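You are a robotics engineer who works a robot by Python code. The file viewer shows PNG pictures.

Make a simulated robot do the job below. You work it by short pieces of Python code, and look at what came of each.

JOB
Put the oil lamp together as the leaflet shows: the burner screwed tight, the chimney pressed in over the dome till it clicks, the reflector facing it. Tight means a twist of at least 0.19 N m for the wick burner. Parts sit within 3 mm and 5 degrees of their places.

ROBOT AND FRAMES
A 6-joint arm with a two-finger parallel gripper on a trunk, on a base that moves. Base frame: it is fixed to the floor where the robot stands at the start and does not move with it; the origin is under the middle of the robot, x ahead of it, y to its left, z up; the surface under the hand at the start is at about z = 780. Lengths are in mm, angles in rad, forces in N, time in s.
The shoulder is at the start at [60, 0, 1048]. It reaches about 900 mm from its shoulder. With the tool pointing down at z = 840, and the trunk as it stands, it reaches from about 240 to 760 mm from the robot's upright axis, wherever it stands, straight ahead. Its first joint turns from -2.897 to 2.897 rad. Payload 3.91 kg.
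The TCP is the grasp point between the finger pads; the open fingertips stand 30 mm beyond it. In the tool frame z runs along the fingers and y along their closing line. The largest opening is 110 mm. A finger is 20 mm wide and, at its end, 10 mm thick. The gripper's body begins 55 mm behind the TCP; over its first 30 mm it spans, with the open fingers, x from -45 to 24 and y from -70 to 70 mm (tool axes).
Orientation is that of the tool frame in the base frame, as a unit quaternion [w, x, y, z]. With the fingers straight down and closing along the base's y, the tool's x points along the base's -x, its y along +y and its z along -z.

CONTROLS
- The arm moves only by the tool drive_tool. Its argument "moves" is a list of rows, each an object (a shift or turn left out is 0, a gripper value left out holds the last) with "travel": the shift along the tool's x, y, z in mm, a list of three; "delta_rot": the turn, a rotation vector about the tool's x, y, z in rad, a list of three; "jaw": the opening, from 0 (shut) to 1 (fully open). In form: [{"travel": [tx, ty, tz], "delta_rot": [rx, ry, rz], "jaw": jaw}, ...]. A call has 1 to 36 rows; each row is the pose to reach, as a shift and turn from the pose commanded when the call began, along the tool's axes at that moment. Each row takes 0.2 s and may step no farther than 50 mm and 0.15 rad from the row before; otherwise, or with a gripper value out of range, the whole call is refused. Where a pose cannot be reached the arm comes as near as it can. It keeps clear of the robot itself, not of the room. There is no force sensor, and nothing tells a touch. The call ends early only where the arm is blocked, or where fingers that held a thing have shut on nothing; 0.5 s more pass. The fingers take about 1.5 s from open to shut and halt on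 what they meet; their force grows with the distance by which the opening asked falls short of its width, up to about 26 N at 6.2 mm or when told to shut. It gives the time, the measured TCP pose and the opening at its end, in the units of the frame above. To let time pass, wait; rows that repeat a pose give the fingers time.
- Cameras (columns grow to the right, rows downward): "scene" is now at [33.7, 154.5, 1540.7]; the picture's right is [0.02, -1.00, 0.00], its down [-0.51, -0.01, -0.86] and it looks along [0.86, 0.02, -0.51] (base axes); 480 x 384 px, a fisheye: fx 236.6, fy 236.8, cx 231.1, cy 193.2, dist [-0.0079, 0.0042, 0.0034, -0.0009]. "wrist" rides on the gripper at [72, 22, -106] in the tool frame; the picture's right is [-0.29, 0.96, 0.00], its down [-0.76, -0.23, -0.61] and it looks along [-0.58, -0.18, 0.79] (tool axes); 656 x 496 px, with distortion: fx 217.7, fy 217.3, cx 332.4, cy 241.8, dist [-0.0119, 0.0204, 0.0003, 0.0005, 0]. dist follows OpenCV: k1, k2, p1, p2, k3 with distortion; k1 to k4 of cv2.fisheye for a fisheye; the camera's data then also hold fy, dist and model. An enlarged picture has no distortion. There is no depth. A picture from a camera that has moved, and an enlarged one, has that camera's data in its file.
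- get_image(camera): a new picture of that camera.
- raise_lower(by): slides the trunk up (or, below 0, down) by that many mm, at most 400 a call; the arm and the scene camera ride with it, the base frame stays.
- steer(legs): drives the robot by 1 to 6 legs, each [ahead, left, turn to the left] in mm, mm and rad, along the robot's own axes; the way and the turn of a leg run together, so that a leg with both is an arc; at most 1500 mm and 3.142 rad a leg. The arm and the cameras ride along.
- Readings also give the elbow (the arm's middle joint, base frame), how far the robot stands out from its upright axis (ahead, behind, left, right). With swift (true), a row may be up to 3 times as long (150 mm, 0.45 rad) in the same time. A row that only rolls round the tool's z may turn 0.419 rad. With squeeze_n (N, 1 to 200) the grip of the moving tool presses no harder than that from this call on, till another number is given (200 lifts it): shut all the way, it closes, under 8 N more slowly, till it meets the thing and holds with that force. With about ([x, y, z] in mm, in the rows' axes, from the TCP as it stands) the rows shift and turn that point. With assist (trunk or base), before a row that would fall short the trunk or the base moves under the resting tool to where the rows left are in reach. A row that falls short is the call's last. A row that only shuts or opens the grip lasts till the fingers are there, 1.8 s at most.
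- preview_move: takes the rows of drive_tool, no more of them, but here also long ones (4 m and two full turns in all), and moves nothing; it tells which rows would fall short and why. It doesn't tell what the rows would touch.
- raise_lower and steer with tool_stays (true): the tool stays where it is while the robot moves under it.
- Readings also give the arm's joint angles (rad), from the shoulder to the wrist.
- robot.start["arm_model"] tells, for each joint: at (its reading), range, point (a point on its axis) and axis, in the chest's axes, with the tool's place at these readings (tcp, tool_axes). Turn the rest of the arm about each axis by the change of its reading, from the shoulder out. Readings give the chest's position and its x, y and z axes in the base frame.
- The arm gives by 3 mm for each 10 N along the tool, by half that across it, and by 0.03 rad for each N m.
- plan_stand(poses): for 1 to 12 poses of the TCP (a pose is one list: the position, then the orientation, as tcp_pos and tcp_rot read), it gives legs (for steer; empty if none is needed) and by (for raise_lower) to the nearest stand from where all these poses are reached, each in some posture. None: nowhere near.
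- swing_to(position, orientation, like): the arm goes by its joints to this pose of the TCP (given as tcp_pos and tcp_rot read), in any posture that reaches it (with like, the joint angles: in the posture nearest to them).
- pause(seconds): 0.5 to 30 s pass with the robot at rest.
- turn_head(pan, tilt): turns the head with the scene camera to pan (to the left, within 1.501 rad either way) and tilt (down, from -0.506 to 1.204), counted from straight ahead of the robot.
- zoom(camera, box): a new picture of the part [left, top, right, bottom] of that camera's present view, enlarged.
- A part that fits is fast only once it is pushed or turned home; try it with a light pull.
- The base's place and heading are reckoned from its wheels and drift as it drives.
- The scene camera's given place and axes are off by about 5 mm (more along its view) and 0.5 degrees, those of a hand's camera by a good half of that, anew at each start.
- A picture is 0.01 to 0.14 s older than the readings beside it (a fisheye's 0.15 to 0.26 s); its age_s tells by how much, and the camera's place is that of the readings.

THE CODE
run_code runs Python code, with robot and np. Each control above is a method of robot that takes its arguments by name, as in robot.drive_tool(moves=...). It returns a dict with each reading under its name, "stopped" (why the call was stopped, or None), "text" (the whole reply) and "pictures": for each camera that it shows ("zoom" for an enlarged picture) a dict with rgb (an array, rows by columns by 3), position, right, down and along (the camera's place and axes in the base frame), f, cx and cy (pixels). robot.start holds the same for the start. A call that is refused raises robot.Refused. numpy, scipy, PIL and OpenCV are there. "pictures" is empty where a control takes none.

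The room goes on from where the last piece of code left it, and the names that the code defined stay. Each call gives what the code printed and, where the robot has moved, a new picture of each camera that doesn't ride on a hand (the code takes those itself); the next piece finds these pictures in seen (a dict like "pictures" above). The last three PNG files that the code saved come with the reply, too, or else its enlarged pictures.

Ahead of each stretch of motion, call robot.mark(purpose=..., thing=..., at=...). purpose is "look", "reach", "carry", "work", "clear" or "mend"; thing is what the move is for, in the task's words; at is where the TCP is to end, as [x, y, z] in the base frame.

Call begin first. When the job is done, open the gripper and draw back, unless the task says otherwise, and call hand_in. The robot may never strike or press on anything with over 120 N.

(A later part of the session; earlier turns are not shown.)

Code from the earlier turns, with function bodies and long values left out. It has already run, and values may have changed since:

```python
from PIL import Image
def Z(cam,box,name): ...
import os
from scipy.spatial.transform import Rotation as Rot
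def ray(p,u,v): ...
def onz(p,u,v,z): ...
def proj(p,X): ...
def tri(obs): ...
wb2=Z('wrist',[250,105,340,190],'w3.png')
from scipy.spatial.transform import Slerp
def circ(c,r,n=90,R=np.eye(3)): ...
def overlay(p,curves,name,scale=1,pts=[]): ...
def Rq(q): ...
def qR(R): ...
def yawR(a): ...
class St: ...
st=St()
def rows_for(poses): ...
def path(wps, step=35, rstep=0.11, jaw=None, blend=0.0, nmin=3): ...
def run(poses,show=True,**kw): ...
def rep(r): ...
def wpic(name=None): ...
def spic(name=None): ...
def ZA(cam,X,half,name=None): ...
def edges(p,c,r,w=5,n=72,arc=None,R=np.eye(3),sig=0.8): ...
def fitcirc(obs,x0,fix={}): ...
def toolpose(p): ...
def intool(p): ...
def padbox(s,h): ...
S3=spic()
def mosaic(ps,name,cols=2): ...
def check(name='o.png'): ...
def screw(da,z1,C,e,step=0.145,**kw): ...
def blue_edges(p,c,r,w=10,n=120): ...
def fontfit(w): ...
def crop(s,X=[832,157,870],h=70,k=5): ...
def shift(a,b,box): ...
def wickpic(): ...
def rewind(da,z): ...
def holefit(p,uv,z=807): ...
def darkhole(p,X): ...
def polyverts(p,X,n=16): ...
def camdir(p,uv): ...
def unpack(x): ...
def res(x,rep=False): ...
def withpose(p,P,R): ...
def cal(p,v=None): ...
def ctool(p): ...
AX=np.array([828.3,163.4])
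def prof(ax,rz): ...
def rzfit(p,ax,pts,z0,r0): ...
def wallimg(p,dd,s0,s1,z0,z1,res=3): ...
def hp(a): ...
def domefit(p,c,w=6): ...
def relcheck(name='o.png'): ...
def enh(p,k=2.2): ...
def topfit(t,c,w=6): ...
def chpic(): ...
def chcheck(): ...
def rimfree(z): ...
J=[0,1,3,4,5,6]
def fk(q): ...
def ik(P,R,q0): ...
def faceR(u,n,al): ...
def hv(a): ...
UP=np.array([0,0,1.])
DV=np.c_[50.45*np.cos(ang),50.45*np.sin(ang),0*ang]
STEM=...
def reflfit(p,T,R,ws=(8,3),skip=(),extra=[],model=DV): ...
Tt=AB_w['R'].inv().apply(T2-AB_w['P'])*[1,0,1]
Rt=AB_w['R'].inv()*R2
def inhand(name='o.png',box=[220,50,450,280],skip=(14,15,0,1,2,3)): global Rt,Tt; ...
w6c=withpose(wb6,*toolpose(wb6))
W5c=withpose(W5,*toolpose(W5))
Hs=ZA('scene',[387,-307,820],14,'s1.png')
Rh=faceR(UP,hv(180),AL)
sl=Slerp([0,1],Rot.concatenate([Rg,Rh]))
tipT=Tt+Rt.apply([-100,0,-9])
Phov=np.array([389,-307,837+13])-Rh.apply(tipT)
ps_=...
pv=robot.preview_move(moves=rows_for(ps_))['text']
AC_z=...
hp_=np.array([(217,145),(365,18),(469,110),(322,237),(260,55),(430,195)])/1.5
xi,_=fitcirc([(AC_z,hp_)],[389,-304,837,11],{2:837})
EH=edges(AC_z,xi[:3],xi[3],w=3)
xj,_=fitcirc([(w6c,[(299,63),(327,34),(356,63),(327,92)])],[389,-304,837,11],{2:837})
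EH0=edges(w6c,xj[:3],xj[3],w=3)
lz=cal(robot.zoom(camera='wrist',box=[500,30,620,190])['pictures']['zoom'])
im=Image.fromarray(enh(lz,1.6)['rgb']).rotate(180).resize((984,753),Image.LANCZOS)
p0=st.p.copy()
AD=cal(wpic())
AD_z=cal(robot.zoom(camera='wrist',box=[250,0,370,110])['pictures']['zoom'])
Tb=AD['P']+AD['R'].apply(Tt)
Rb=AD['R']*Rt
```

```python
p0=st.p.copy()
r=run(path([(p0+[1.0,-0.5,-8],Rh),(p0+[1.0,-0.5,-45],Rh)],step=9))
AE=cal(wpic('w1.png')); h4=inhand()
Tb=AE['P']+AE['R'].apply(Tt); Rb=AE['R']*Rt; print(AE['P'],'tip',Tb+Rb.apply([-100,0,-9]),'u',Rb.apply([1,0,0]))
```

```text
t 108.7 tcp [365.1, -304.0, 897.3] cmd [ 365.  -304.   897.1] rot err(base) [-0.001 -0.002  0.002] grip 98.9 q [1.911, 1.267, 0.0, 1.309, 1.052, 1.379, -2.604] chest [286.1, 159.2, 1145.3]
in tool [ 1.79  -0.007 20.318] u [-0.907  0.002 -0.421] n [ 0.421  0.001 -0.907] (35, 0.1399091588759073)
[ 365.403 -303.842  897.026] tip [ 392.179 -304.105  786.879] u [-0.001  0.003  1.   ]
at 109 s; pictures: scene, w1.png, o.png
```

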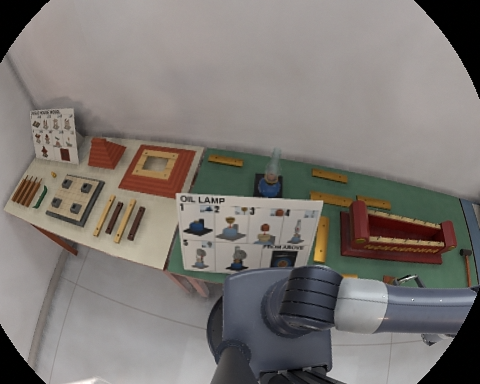

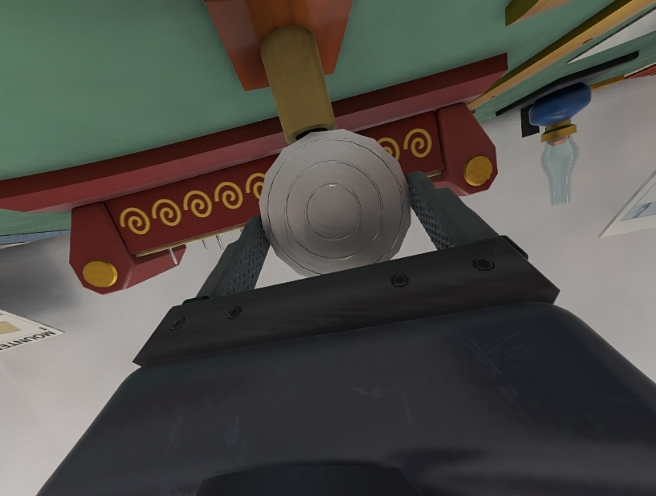

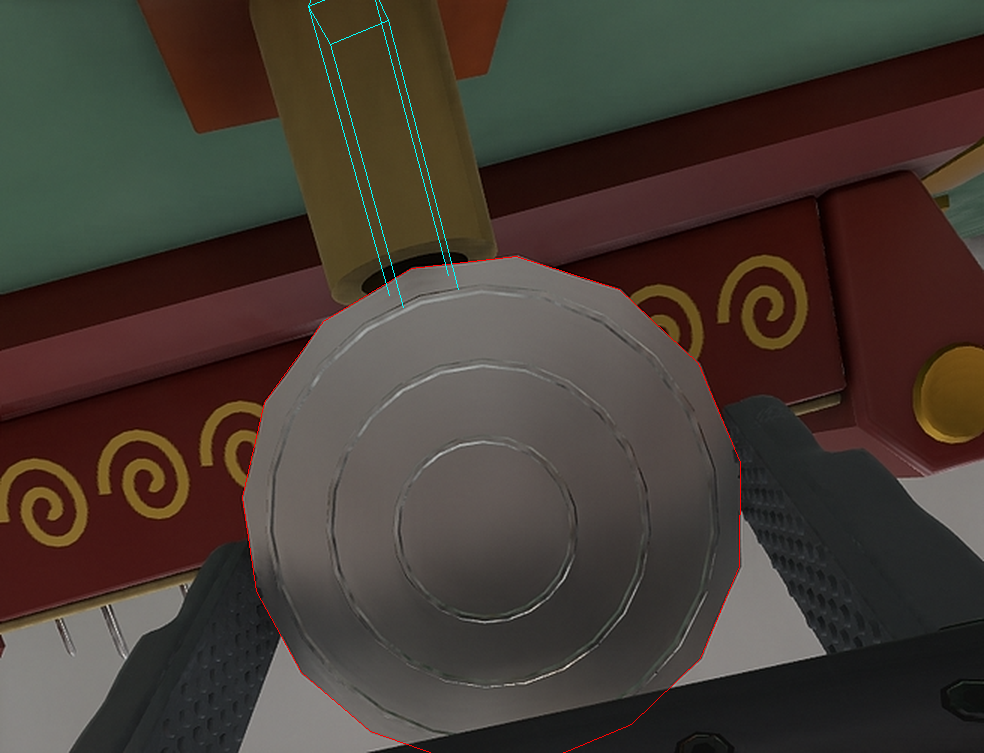

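```python
p0=st.p-[0,0,2]
robot.mark(purpose="clear",thing="reflector",at=[float(v) for v in p0+[-40,0,35]])
r=run([(p0,Rh,None),(p0,Rh,1.0)])
AF=cal(wpic()); 
r=run(path([(p0+[-42,0,32],Rh)],step=15))
AG=cal(wpic('w1.png')); AG_z=cal(robot.zoom(camera='wrist',box=[230,60,420,230])['pictures']['zoom'])
overlay(AG_z,[Tb+Rb.apply(DV)],'o.png',1.5)
```

```text
t 109.3 tcp [364.3, -304.3, 894.1] cmd [ 365.  -304.   895.1] rot err(base) [-0.001 -0.002  0.002] grip 109.9 q [1.913, 1.272, 0.0, 1.306, 1.051, 1.379, -2.606] chest [286.1, 159.3, 1145.4]
t 110.9 tcp [322.6, -303.4, 927.8] cmd [ 323.  -304.   927.1] rot err(base) [-0.001 -0.002  0.002] grip 109.9 q [1.991, 1.216, 0.0, 1.281, 0.981, 1.459, -2.562] chest [286.0, 159.3, 1145.3]
at 111 s; pictures: scene, w1.png, o.png
```

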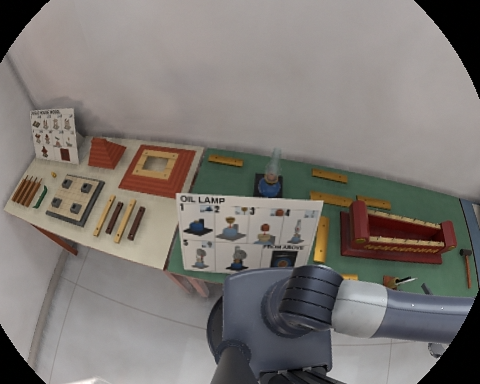

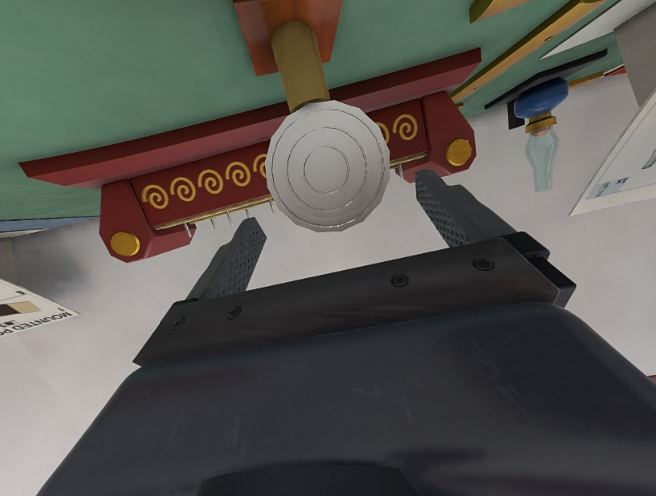

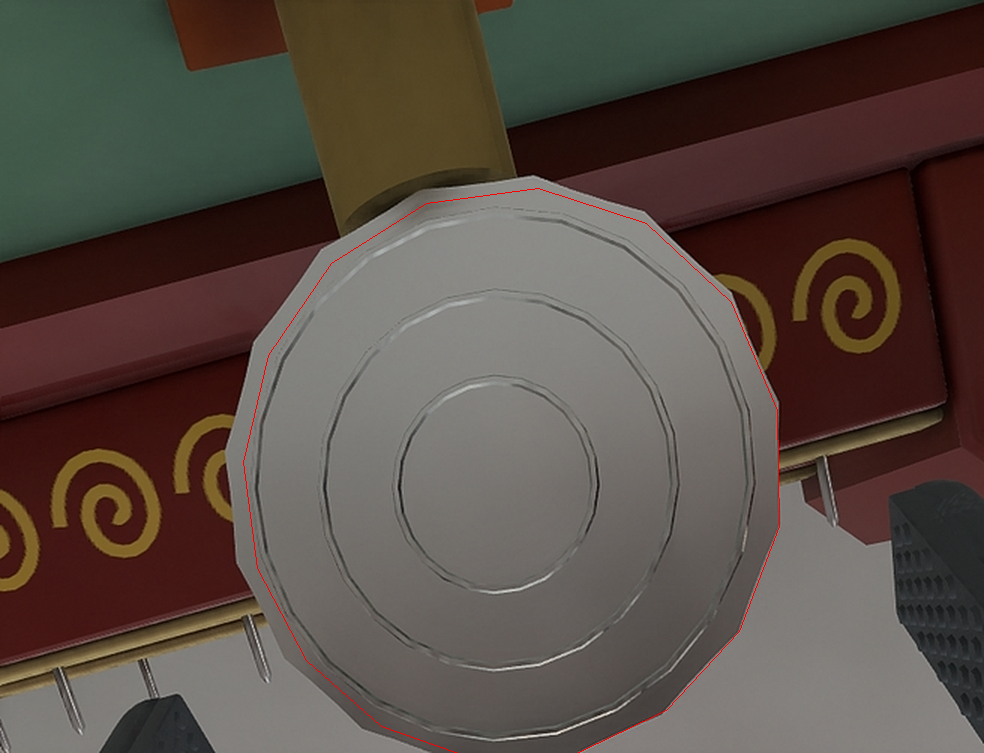

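```python
T5,R5,e=reflfit(AG_z,Tb+[-4,-1.5,-1],Rb,ws=(12,6,3)); print(T5,'u',R5.apply([1,0,0]),'n',R5.apply([0,0,1]),e)
overlay(AG_z,[T5+R5.apply(DV)],'o.png',1.5)
# leaflet: how far does the stem run up the back?
def pinchR(R):
    z=-R.apply([1,0,0]); y=-R.apply([0,0,1]); return Rot.from_matrix(np.c_[np.cross(y,z),y,z])
Rp=pinchR(R5); Pp=T5+R5.apply([50.45-19+30,0,-1.5]); print(Pp)
Ppre=Pp-Rp.apply([0,0,38])
sl=Slerp([0,1],Rot.concatenate([Rh,Rp]))
ps_=path([([335,-304,990],sl(0.55)),(Ppre,Rp)],step=25,rstep=0.125,blend=3,jaw=0.36)
print(len(ps_),robot.preview_move(moves=rows_for(ps_))['text'])
q=st.last['joint angles']
for k,(P,R,_) in enumerate(ps_):
    q,e=ik(P,R,q); f_=fk(q)[0]; h=max(20,55-7*k)
    tips=np.array([P+R.apply([a,b,30]) for a in (-10,10) for b in (-h-10,-h,h,h+10)]); loc=R5.inv().apply(tips-T5)
    dist=np.hypot(np.maximum(0,np.hypot(loc[:,0],loc[:,1])-50.5),loc[:,2]).min()
    print(q[J].round(2),'wr',f_[5].round(0),'finger-disc',dist.round(0))
```

```text
[ 376.722 -304.542  885.747] u [-0.06  -0.009  0.998] n [-0.998  0.011 -0.06 ] (38, 0.18036989772444534)
[ 374.504 -305.109  947.173]
17 every row is in reach
[ 1.99  1.19  1.31  0.99  1.43 -2.53] wr [ 139. -300. 1020.] finger-disc 26.0
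[ 1.99  1.14  1.37  1.    1.35 -2.46] wr [ 146. -291. 1036.] finger-disc 21.0
[ 1.98  1.08  1.43  1.01  1.27 -2.36] wr [ 154. -282. 1053.] finger-disc 18.0
[ 1.97  1.02  1.48  1.02  1.19 -2.26] wr [ 164. -274. 1072.] finger-disc 17.0
[ 1.95  0.97  1.53  1.01  1.11 -2.15] wr [ 176. -268. 1090.] finger-disc 19.0
[ 1.93  0.91  1.57  1.    1.03 -2.03] wr [ 188. -263. 1107.] finger-disc 20.0
[ 1.9   0.86  1.6   0.97  0.96 -1.89] wr [ 201. -260. 1124.] finger-disc 22.0
[ 1.87  0.82  1.63  0.92  0.89 -1.73] wr [ 216. -259. 1139.] finger-disc 24.0
[ 1.84  0.78  1.64  0.85  0.83 -1.56] wr [ 232. -259. 1152.] finger-disc 25.0
[ 1.8   0.75  1.65  0.77  0.78 -1.36] wr [ 249. -261. 1163.] finger-disc 26.0
[ 1.76  0.73  1.65  0.66  0.74 -1.14] wr [ 267. -264. 1172.] finger-disc 27.0
[ 1.71  0.72  1.64  0.54  0.72 -0.91] wr [ 285. -269. 1179.] finger-disc 26.0
[ 1.67  0.72  1.62  0.41  0.73 -0.68] wr [ 303. -276. 1184.] finger-disc 26.0
[ 1.63  0.73  1.6   0.29  0.75 -0.45] wr [ 322. -284. 1187.] finger-disc 26.0
[ 1.58  0.74  1.56  0.18  0.8  -0.24] wr [ 339. -294. 1189.] finger-disc 27.0
[ 1.55  0.75  1.53  0.1   0.85 -0.07] wr [ 354. -303. 1190.] finger-disc 28.0
[ 1.54  0.76  1.51  0.08  0.88 -0.01] wr [ 360. -307. 1190.] finger-disc 27.0
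at 111 s; pictures: scene, o.png
```

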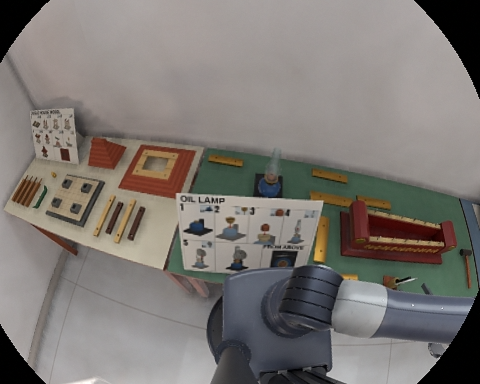

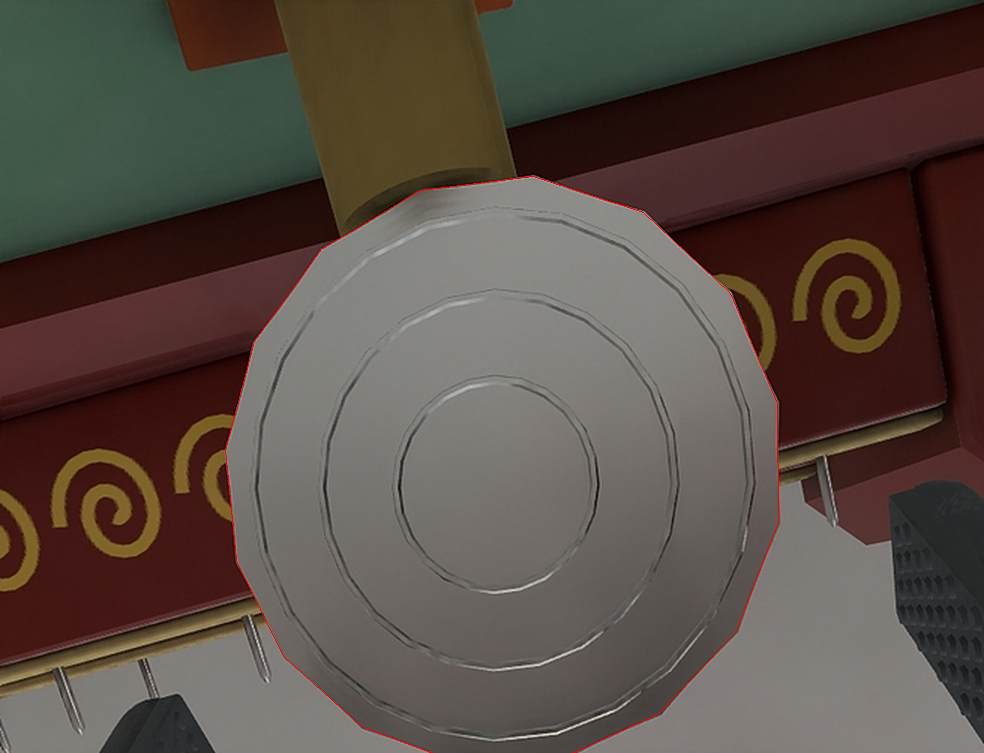

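```python
robot.mark(purpose="reach",thing="reflector",at=[float(v) for v in Pp])
r=run(ps_)
AH=cal(wpic('w1.png')); AH_z=cal(robot.zoom(camera='wrist',box=[260,115,400,240])['pictures']['zoom']); print(AH['P'])
overlay(enh(AH_z,1.6),[T5+R5.apply(DV),T5+R5.apply(DV-[0,0,3]),T5+R5.apply(STEM)],'o.png',1.5)
```

```text
t 114.6 tcp [371.8, -306.0, 984.0] cmd [ 372.2 -305.4  985.1] rot err(base) [-0.001 -0.005  0.   ] grip 39.9 q [1.538, 0.766, 0.0, 1.508, 0.082, 0.876, -0.016] chest [286.6, 159.5, 1145.3]
[ 372.171 -305.152  984.573]
at 115 s; pictures: scene, w1.png, o.png
```

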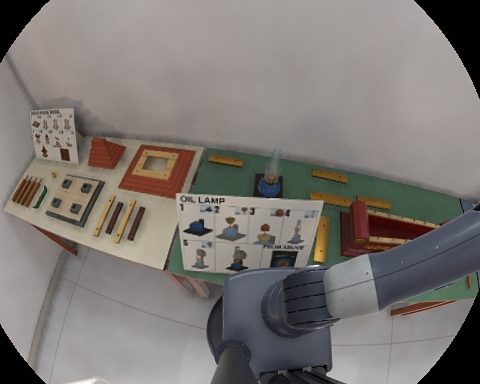

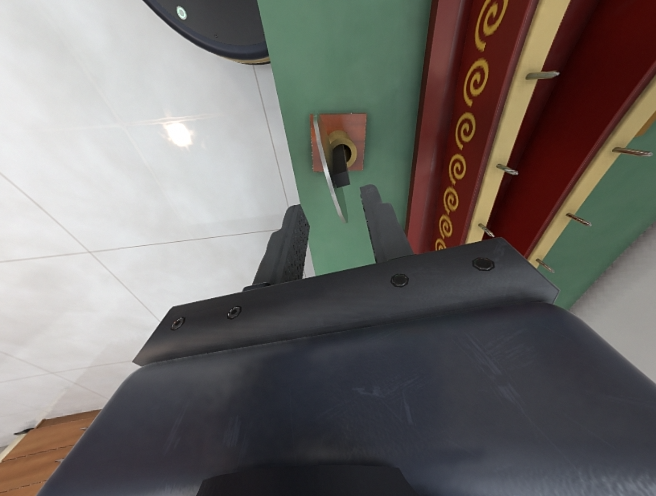

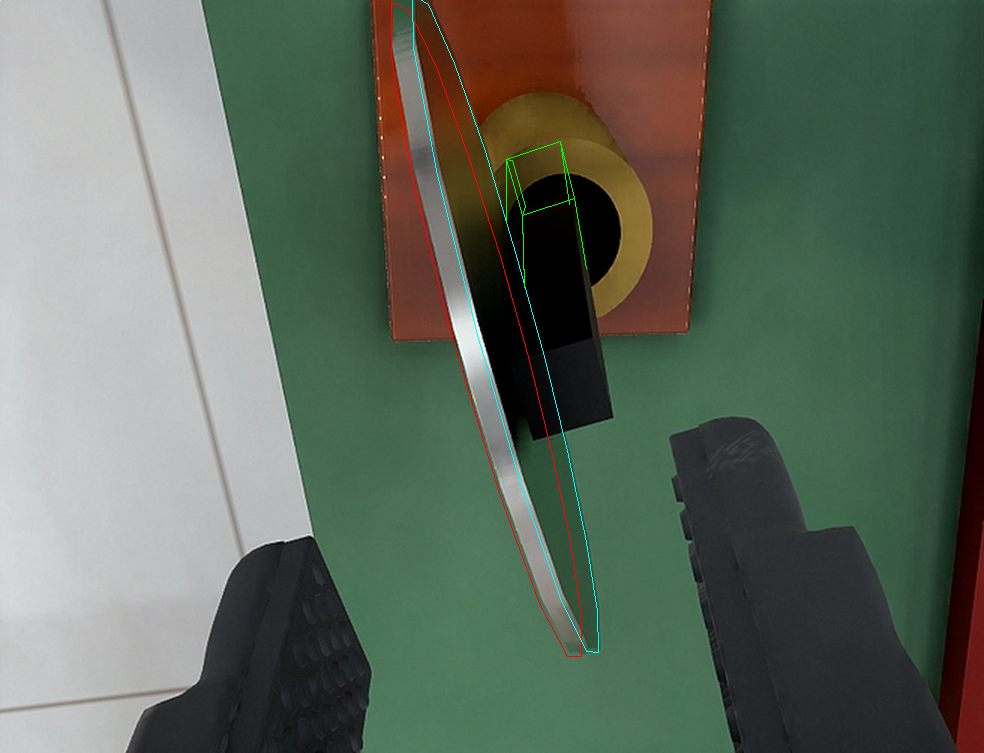

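```python
r=run(path([(Pp+[0.2,0,0.5],Rp)],step=13,jaw=0.2)); 
AI_z=cal(robot.zoom(camera='wrist',box=[260,115,400,270])['pictures']['zoom'])
r=run([(st.p,st.R,0.0)])
AJ_z=cal(robot.zoom(camera='wrist',box=[260,115,400,270])['pictures']['zoom']); print(AJ_z['P'])
cur=[T5+R5.apply(DV),T5+R5.apply(DV-[0,0,3]),T5+R5.apply(STEM)]
mosaic([overlay(enh(AI_z,1.6),cur,None),overlay(enh(AJ_z,1.6),cur,None)],'o.png')
Tt=AI_z['R'].inv().apply(T5-AI_z['P']); Rt=AI_z['R'].inv()*R5; print(Tt,Rt.as_matrix())
```

```text
t 116.1 tcp [373.8, -305.9, 945.9] cmd [ 374.7 -305.1  947.7] rot err(base) [ 0.001 -0.003  0.003] grip 21.7 q [1.534, 0.845, 0.0, 1.511, 0.087, 0.794, -0.023] chest [286.7, 159.4, 1145.3]
t 116.8 tcp [373.5, -305.8, 946.3] cmd [ 374.7 -305.1  947.7] rot err(base) [ 0.003 -0.003  0.003] grip 2.1 q [1.534, 0.845, 0.0, 1.511, 0.089, 0.796, -0.023] chest [286.7, 159.4, 1145.3]
[ 374.235 -305.795  946.269]
[ 0.853 -1.68  60.131] [[-0.     1.     0.003]
 [ 0.003  0.003 -1.   ]
 [-1.    -0.    -0.003]]
at 117 s; pictures: scene, o.png
```

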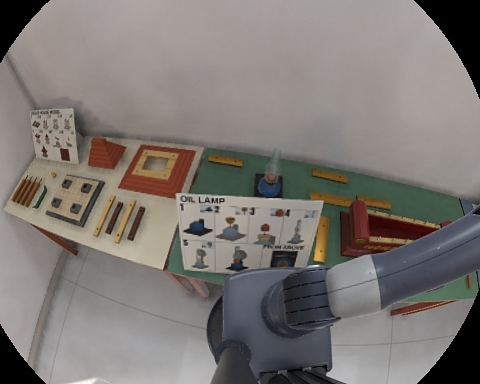

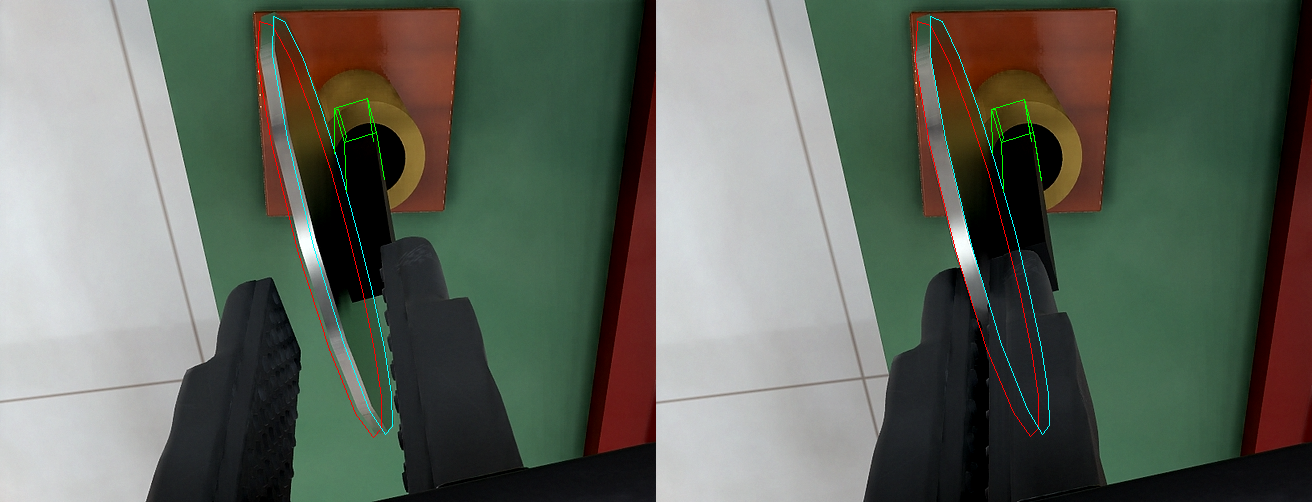

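```python
Rf=yawR(np.radians(-97.7)); POST=np.array([889.7,155.05,860.3])
tipT=np.array([0.8,7.4,160.2]); Pf=POST-Rf.apply(tipT); print(Pf)
robot.mark(purpose="carry",thing="reflector",at=[float(v) for v in Pf-[0,0,30]])
ps1=path([(st.p-Rp.apply([0,0,72])+[2.0,0,0],Rp)],step=18)[:-1]
p_save=st.p.copy(); st.p=np.array(ps1[-1][0])
ps2=path([([375,-303,1120],Rp),([520,-270,1165],Rf),([853,-50,1135],Rf),(Pf+[0,0,50],Rf),(Pf+[0,0,16],Rf)],step=38,blend=1.2)
st.p=p_save; ps_=ps1+ps2
pv=robot.preview_move(moves=rows_for(ps_))['text']; print(len(ps_),pv)
print(np.array([(P+R.apply(tipT)).round(0) for P,R,_ in ps_]))
if pv.startswith('every'):
    r=run(ps_)
    AK=cal(wpic('w1.png')); AK_z=cal(robot.zoom(camera='wrist',box=[300,115,380,195])['pictures']['zoom']); print(AK['P'])
    Tb=AK['P']+AK['R'].apply(Tt); Rb=AK['R']*Rt; print('tip',Tb+Rb.apply([-100,0,-9]),'u',Rb.apply([1,0,0]))
    def sq(h,z): return np.r_[POST[:2],z]+Rot.from_euler('z',-7.7,degrees=True).apply(np.array([[h,h,0],[h,-h,0],[-h,-h,0],[-h,h,0],[h,h,0]]))
    def gam(p,g=0.55):
        q=dict(p); q['rgb']=(255*(p['rgb']/255.)**g).astype(np.uint8); return q
    mosaic([overlay(gam(AK_z),[],None,1.2),overlay(gam(AK_z),[Tb+Rb.apply(DV),Tb+Rb.apply(STEM),sq(11,860.3),sq(6.4,858)],None,1.2)],'o.png')
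```

```text
[ 882.26   155.249 1020.5  ]
31 every row is in reach
[[ 392. -303.  794.]
 [ 391. -303.  808.]
 [ 391. -303.  824.]
 [ 390. -303.  840.]
 [ 390. -304.  855.]
 [ 390. -303.  867.]
 [ 391. -302.  900.]
 [ 395. -301.  935.]
 [ 410. -297.  960.]
 [ 437. -291.  975.]
 [ 470. -283.  986.]
 [ 502. -275.  996.]
 [ 534. -262. 1001.]
 [ 565. -245. 1001.]
 [ 597. -225.  999.]
 [ 628. -204.  996.]
 [ 659. -184.  993.]
 [ 690. -163.  990.]
 [ 721. -142.  987.]
 [ 752. -122.  985.]
 [ 783. -101.  982.]
 [ 814.  -81.  979.]
 [ 841.  -58.  975.]
 [ 859.  -30.  968.]
 [ 868.    3.  958.]
 [ 873.   38.  947.]
 [ 878.   73.  936.]
 [ 883.  109.  925.]
 [ 887.  137.  908.]
 [ 890.  155.  889.]
 [ 890.  155.  876.]]
t 124.1 tcp [881.8, 156.0, 1038.5] cmd [ 882.3  155.2 1036.5] rot err(base) [ 0.002  0.001 -0.   ] grip 2.0 q [0.007, 0.815, 0.0, 1.21, 0.002, 1.117, 1.691] chest [287.6, 161.1, 1146.4]
[ 881.846  155.917 1038.05 ]
tip [888.86  155.891 877.888] u [ 0.003 -0.001  1.   ]
at 124 s; pictures: scene, w1.png, o.png
```

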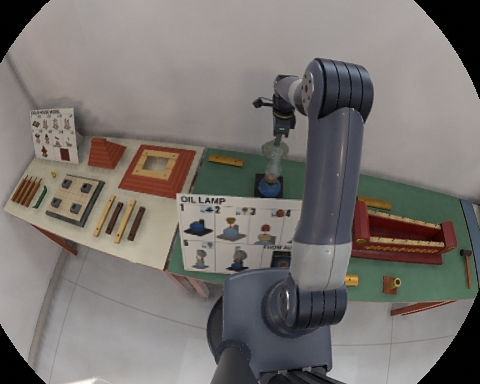

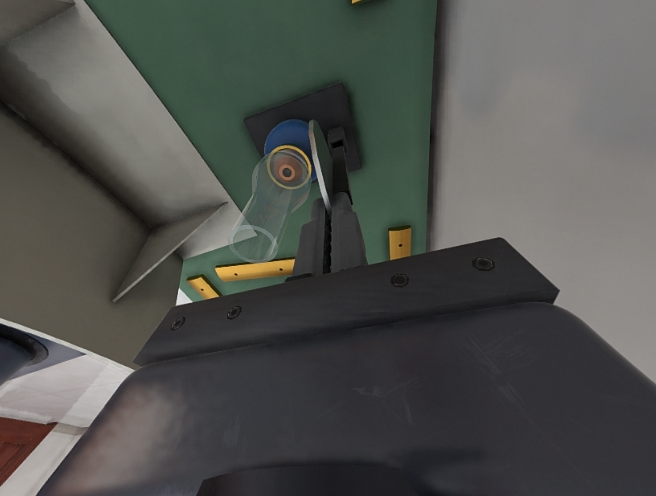

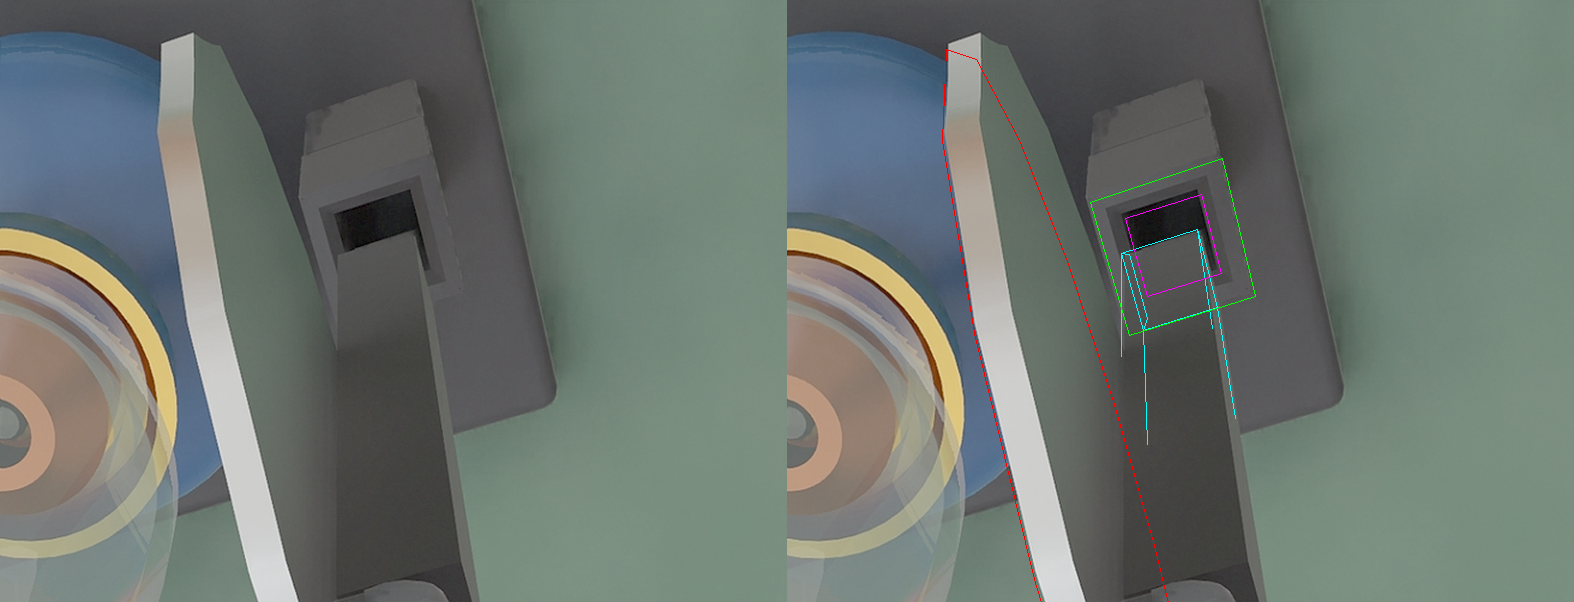

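```python
p0=st.p.copy()
r=run(path([(p0+[0.4,-0.1,-12],Rf),(p0+[0.4,-0.1,-30],Rf)],step=6))
def postcheck():
    z=cal(robot.zoom(camera='wrist',box=[300,115,380,195])['pictures']['zoom']); Tb=z['P']+z['R'].apply(Tt); Rb=z['R']*Rt; print(z['P'],'tip',Tb+Rb.apply([-100,0,-9]))
    mosaic([gam(wpic()),overlay(gam(z),[Tb+Rb.apply(DV),Tb+Rb.apply(STEM),sq(11,860.3)],None,1)],'o.png'); return z
AL_z=postcheck()
if abs(AL_z['P'][2]-st.p[2]-1.6)<1.6 and np.abs(shift(AK_z,AL_z,[130,20,190,140])).max()<3:
    r=run(path([(p0+[0.4,-0.1,-49.5],Rf)],step=5))
    AM_z=postcheck(); print(shift(AK_z,AM_z,[130,20,190,140]))
```

```text
t 125.8 tcp [881.8, 155.5, 1009.3] cmd [ 882.7  155.1 1006.5] rot err(base) [ 0.002  0.001 -0.   ] grip 2.0 q [0.007, 0.859, 0.0, 1.23, 0.003, 1.052, 1.691] chest [287.7, 161.2, 1146.4]
[ 881.808  155.484 1008.885] tip [888.787 155.623 848.722]
t 127.2 tcp [882.6, 155.4, 991.3] cmd [882.7 155.1 987. ] rot err(base) [ 0.003 -0.    -0.   ] grip 2.0 q [0.009, 0.888, 0.0, 1.236, 0.003, 1.016, 1.689] chest [287.4, 161.1, 1146.6]
[882.762 155.705 991.541] tip [889.973 155.895 831.388]
[-0.3   0.04]
at 127 s; pictures: scene, o.png
```

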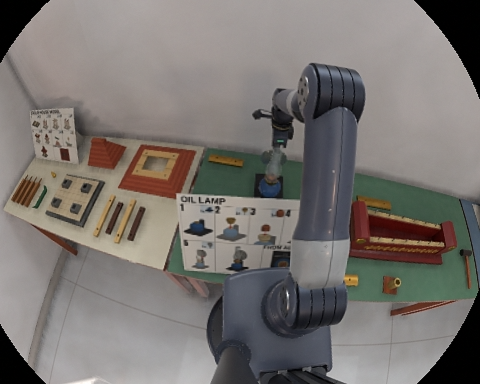

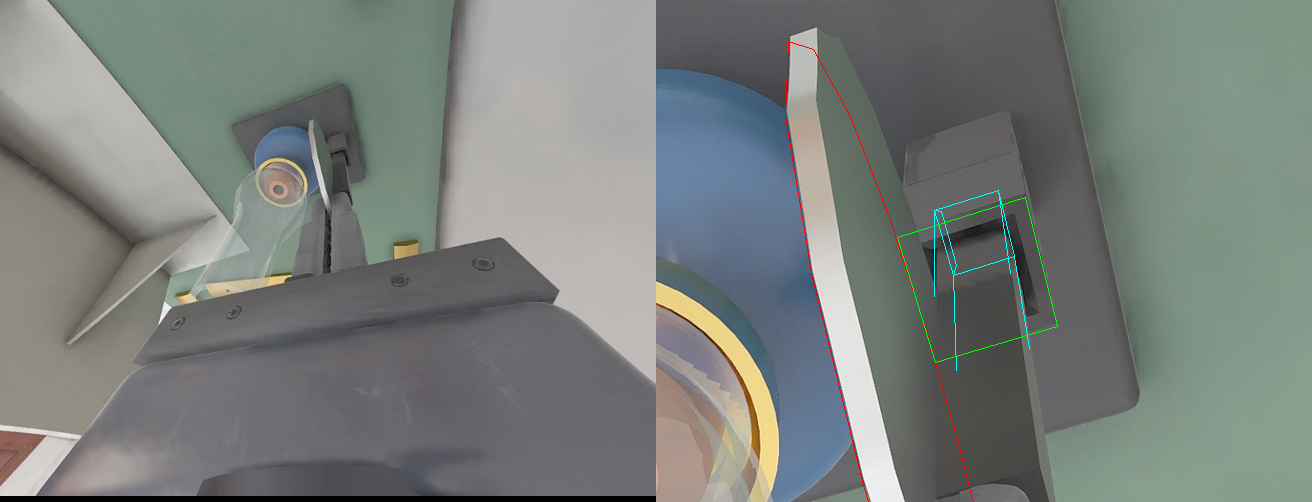

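```python
def rimz():
    z=cal(robot.zoom(camera='wrist',box=[245,145,320,220])['pictures']['zoom']); tz=ctool(z); xi=np.r_[z['R'].inv().apply(np.r_[AX,883.2]-z['P']),26.19]
    for w in (9,4,3): xi,e=fitcirc([(tz,edges(tz,xi[:3],26.19,w=w,n=180))],xi,{3:26.19})
    return xi,e,tz
a=rimz(); print(a[:2])
robot.mark(purpose="work",thing="reflector",at=[882.7,155.3,990])
r=run(path([(st.p-[0,0,3.5],Rf)],step=1.5))
b=rimz(); print(b[:2])
AN_z=postcheck(); print(shift(AK_z,AN_z,[130,20,190,140]))
mosaic([overlay(gam(x_[2]),[circ(x_[0][:3],26.19)],None) for x_ in (a,b)],'k.png')
# socket floor seam on the post's outside
for u,v in [(905-656,186),(1019-656,151)]:
    o,d_=ray(AM_z,u,v); nn=hv(82.3); t_=((POST+11*nn+[0,0.6,0]-o)@nn)/(d_@nn); print('seam',o+t_*d_)
```

```text
(array([  0.76, -54.81, 107.74,  26.19]), 0.02)
t 128.3 tcp [882.7, 155.8, 991.3] cmd [882.7 155.1 983.5] rot err(base) [-0. -0. -0.] grip 2.0 q [0.007, 0.89, 0.0, 1.234, 0.0, 1.014, 1.693] chest [287.8, 161.9, 1147.3]
(array([  0.6 , -55.06, 107.56,  26.19]), 0.03)
[882.11  156.214 991.183] tip [889.454 155.885 831.036]
[-0.92  0.27]
seam [881.184 167.901 829.014]
seam [902.643 165.    830.389]
at 128 s; pictures: scene, o.png, k.png
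```

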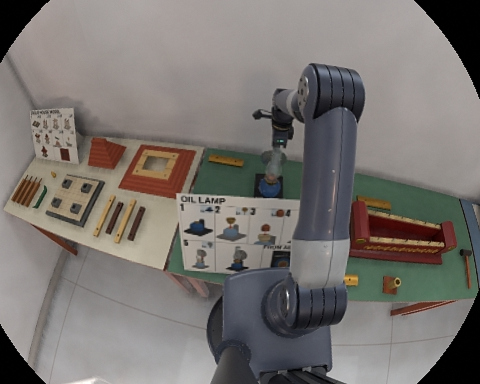

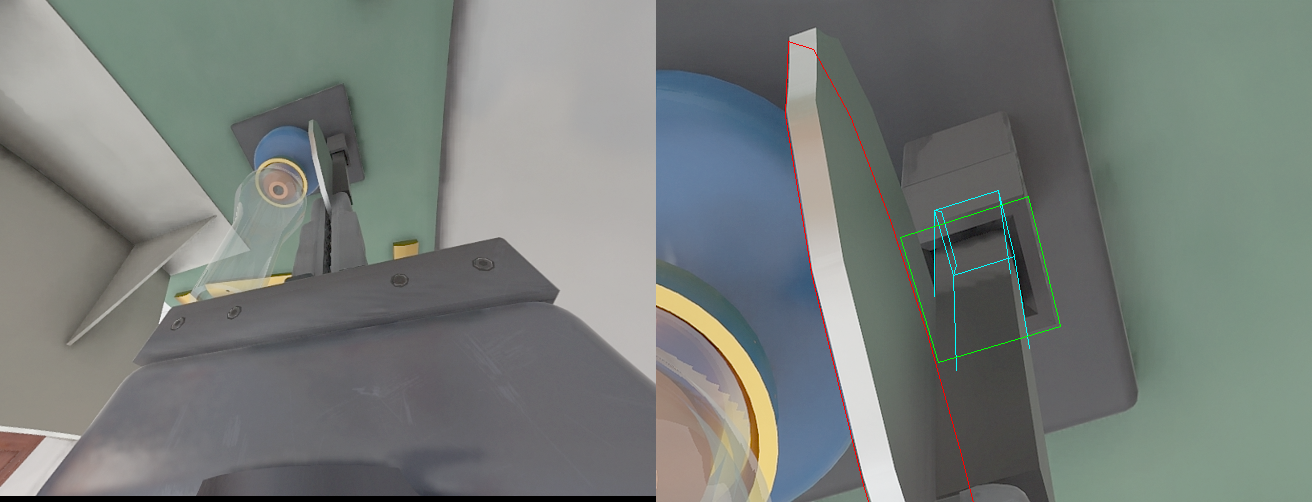

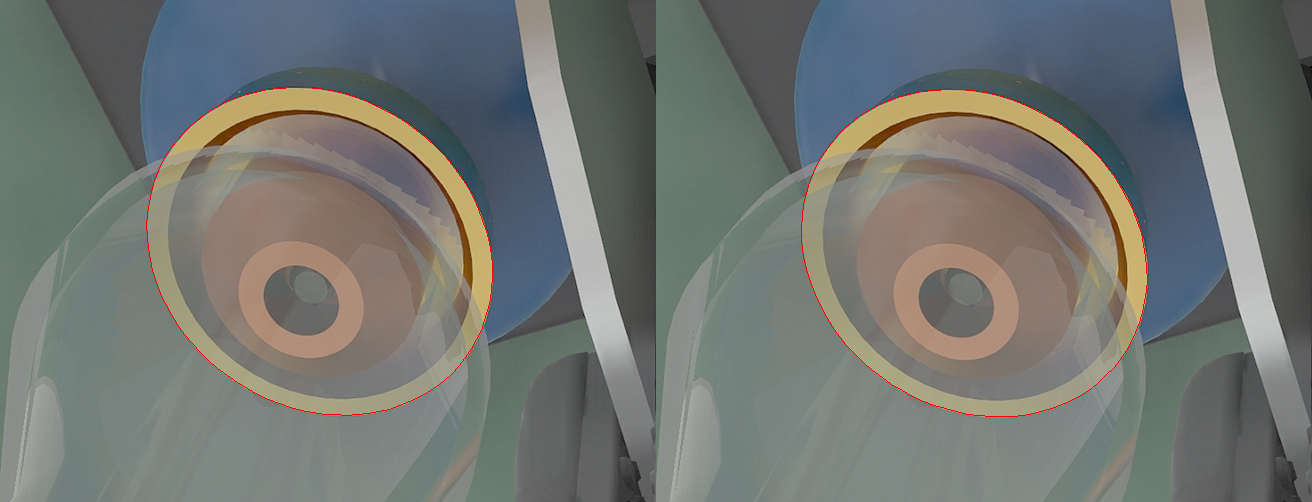

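```python
r=run(path([([882.7,155.1,989.7],Rf)],step=3))
c_=rimz(); print(c_[:2])
```

```text
t 129.2 tcp [882.9, 155.3, 991.4] cmd [882.7 155.1 989.7] rot err(base) [ 0.003 -0.    -0.   ] grip 2.0 q [0.009, 0.888, 0.0, 1.236, 0.005, 1.018, 1.689] chest [288.6, 161.4, 1146.9]
(array([  0.78, -55.1 , 107.81,  26.19]), 0.0)
at 129 s; pictures: scene, 371_zoom.png
```

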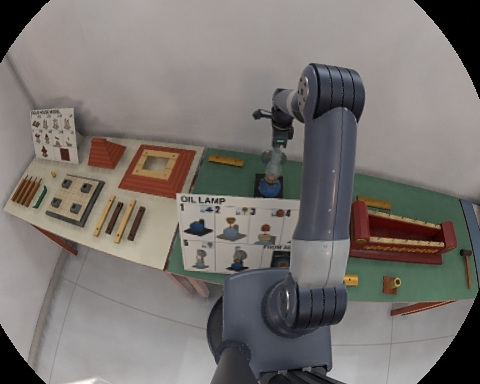

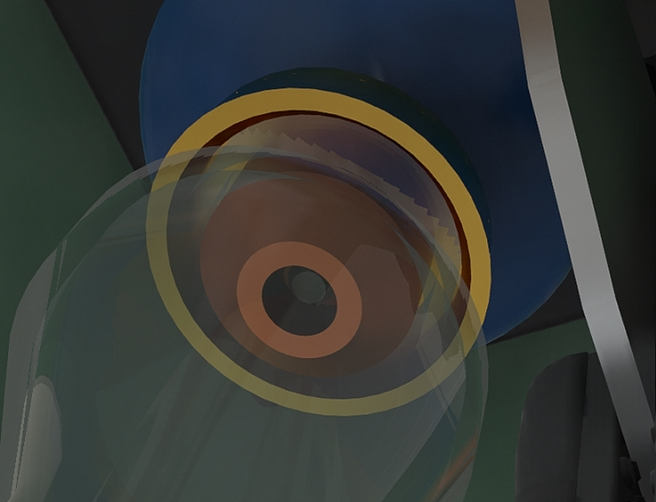

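```python
robot.mark(purpose="clear",thing="reflector",at=[800,60,1170])
r=run([([882.7,155.1,989],Rf,0.13),([882.7,155.1,989],Rf,0.13)])
if r['grip_width']>10:
    ps_=path([([883,155.1,1125],Rf),([800,60,1170],Rf)],step=30,blend=1.0)
    ps_=[(P,R,1.0 if P[2]>1115 else 0.13) for P,R,_ in ps_]
    r=run(ps_)
    FW=cal(wpic()); FZ=cal(ZA('wrist',[850,160,930],55))
    Rfin=Rot.from_matrix(np.c_[UP,hv(82.3),hv(172.3)]); Tfin=np.array([889.6,155.4,830.4])-Rfin.apply([-100,0,-9])
    FS=ZA('scene',[850,157,915],34)
    Image.fromarray(gam(FS,0.7)['rgb']).resize((960,960),Image.LANCZOS).save('s1.png')
    mosaic([overlay(gam(FZ,0.7),[],None,1.2),overlay(gam(FZ,0.7),[Tfin+Rfin.apply(DV),circ(np.r_[AX,1032],16),circ(np.r_[AX,883.2],26.19)],None,1.2)],'o.png')
    FA=Z('scene',[160,120,480,310],'s2.png')
```

```text
t 130.4 tcp [882.3, 155.1, 990.4] cmd [882.7 155.1 989. ] rot err(base) [ 0.003  0.003 -0.   ] grip 14.2 q [0.009, 0.89, 0.0, 1.234, 0.005, 1.018, 1.689] chest [288.6, 161.3, 1147.0]
t 133.2 tcp [797.1, 59.5, 1171.1] cmd [ 800.   60. 1170.] rot err(base) [-0.    -0.003  0.001] grip 109.7 q [0.218, 0.476, 0.0, 1.328, 0.0, 1.333, 1.482] chest [288.1, 161.1, 1147.0]
at 133 s; pictures: scene, s1.png, o.png, s2.png
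```

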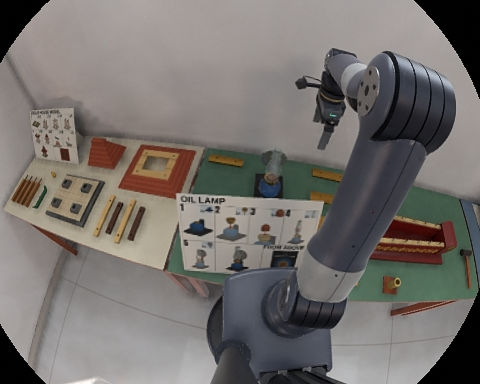

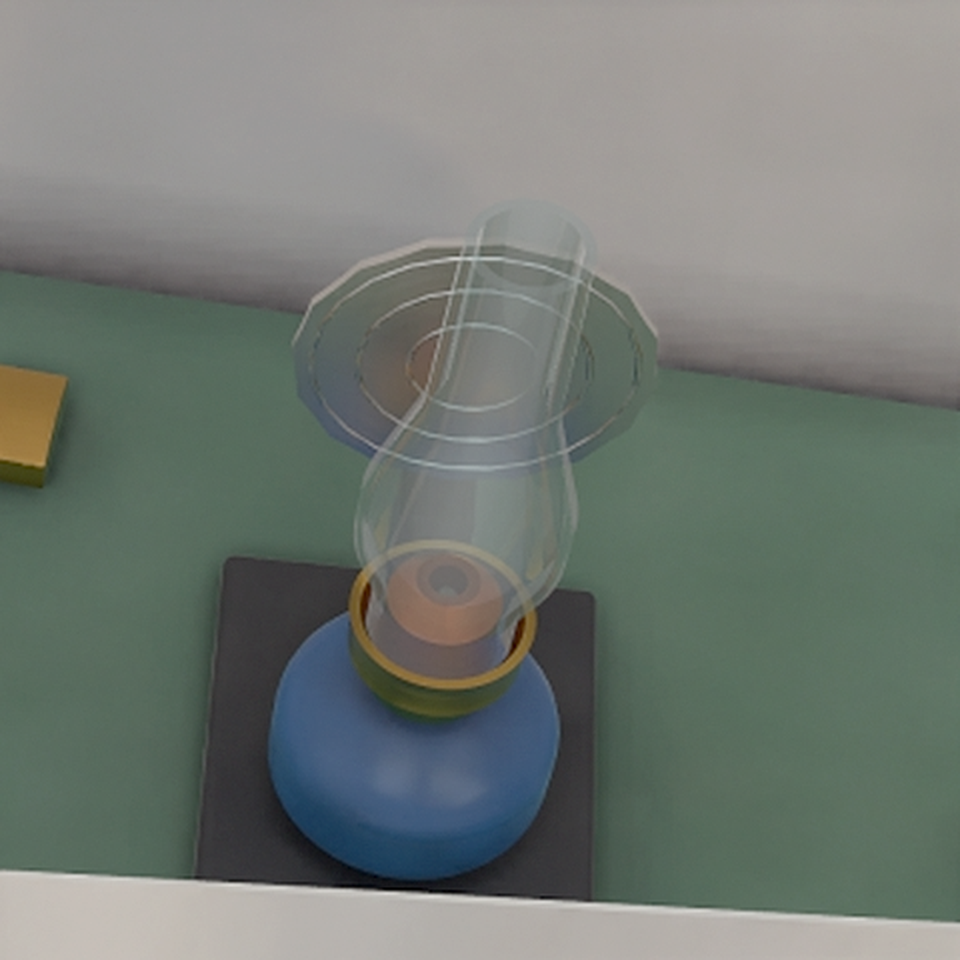

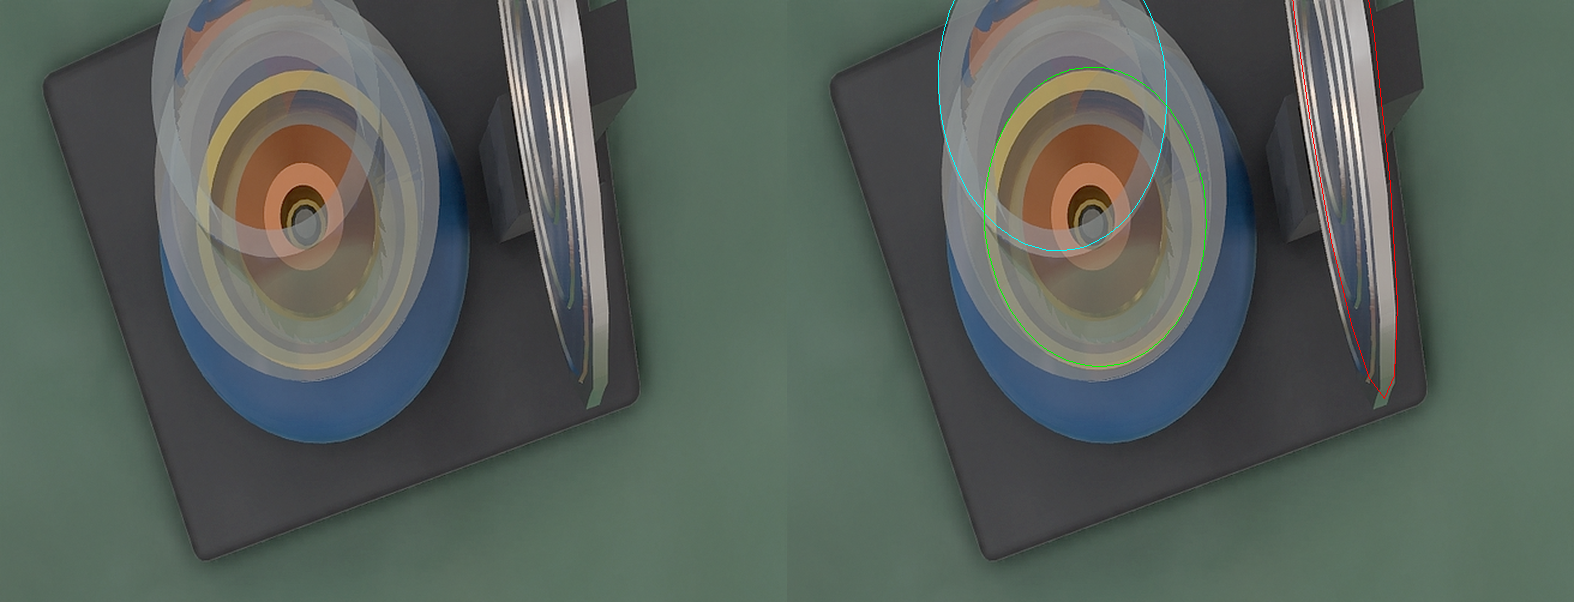

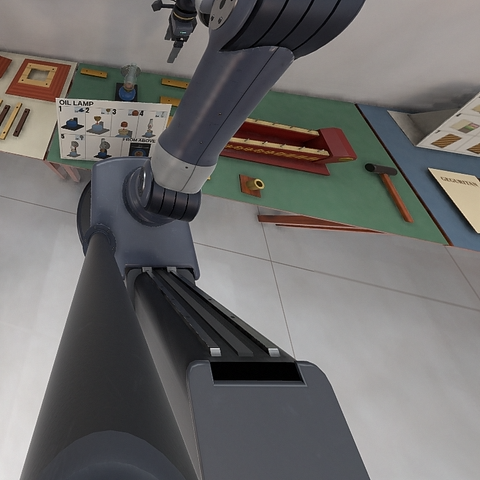

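```python
def cf(c,r_,arc=None):
    xi=np.r_[c,r_]
    for w in (7,3): xi,e=fitcirc([(FZ,edges(FZ,xi[:3],r_,w=w,arc=arc))],xi,{2:c[2]})
    return xi,e
g_=cf(np.r_[AX,883.2],26.19); print('gallery',g_,'chimney top',cf(np.r_[AX,1032],16),'dome top',cf(np.r_[AX,899],9))
o_=np.r_[g_[0][:2]-AX,0]
ims=[]
for lean in (0.9,1.3):
    Rl=Rot.from_rotvec(-np.radians(lean)*hv(82.3))*Rfin; Tl=np.array([889.7,155.05,845])+o_-Rl.apply([-85.3,0,-9]); print(lean,'disc centre off',Tl-o_-(np.array([889.7,155.05,830.3])-Rfin.apply([-100,0,-9])))
    ims.append(overlay(gam(FZ,0.7),[Tl+Rl.apply(DV)],None,2).crop((760,0,1120,720)))
mosaic(ims,'o.png')
SF=spic(); mosaic([Image.fromarray(x_['rgb'][120:320]).resize((1200,500),Image.LANCZOS) for x_ in (S3,SF)],'k.png',1)
```

```text
gallery (array([827.71, 163.11, 883.2 ,  26.25]), 0.02) chimney top (array([ 827.88,  162.81, 1032.  ,   16.01]), 0.02) dome top (array([827.82, 163.5 , 899.  ,   9.  ]), 0.0)
0.9 disc centre off [-1.327  0.179 -0.152]
1.3 disc centre off [-1.915  0.259 -0.226]
at 133 s; pictures: o.png, k.png
```

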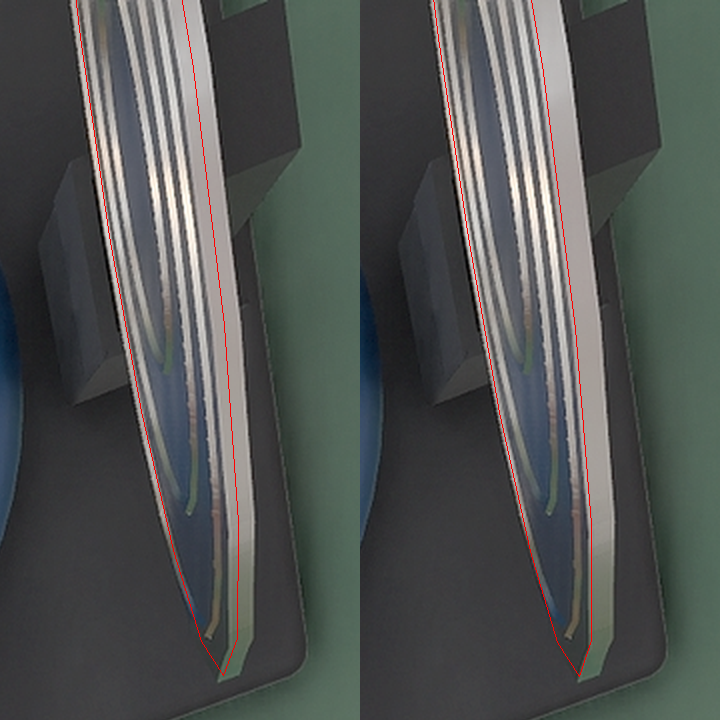

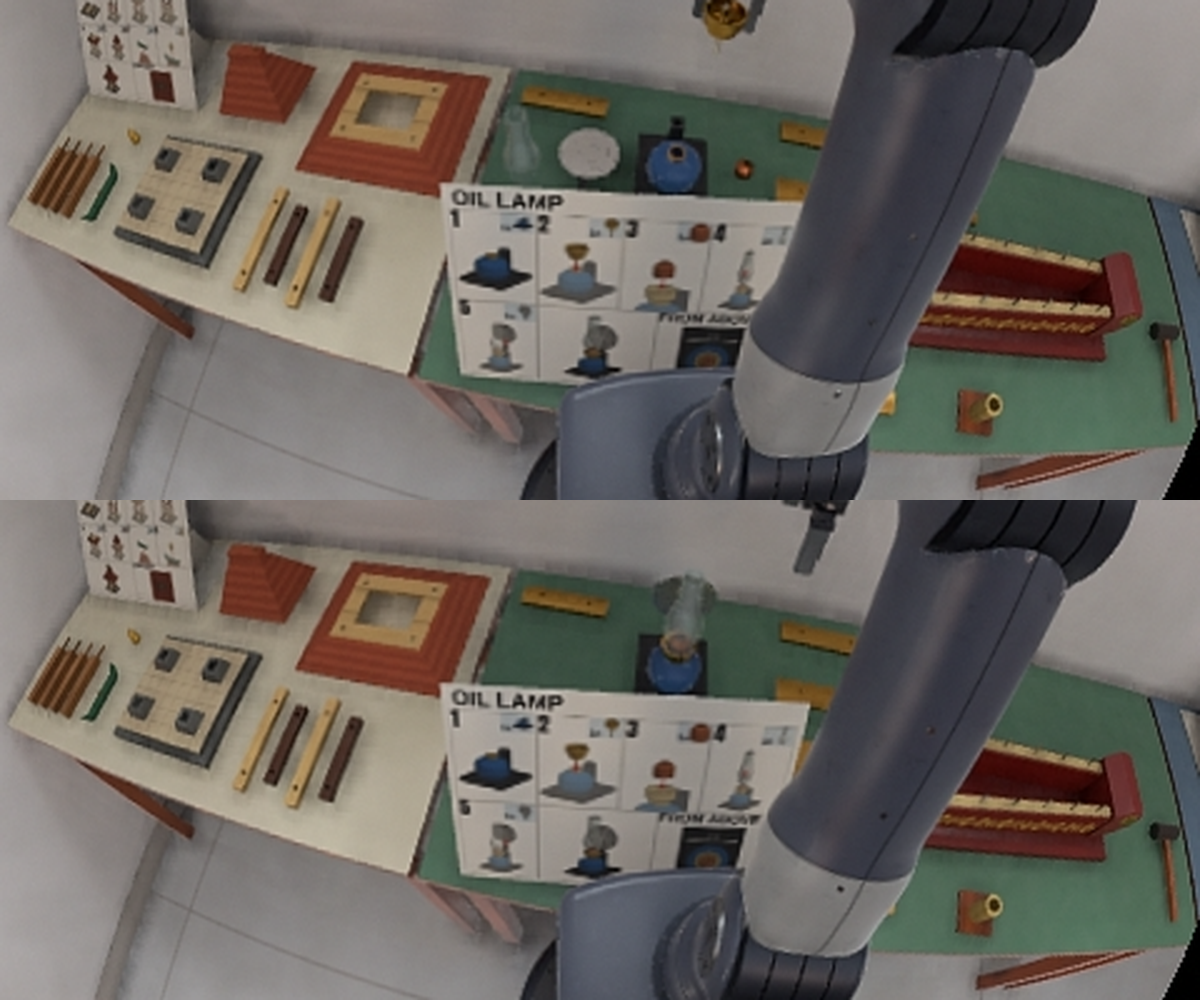

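Request:
hand_in()

```text
Handed in.
```

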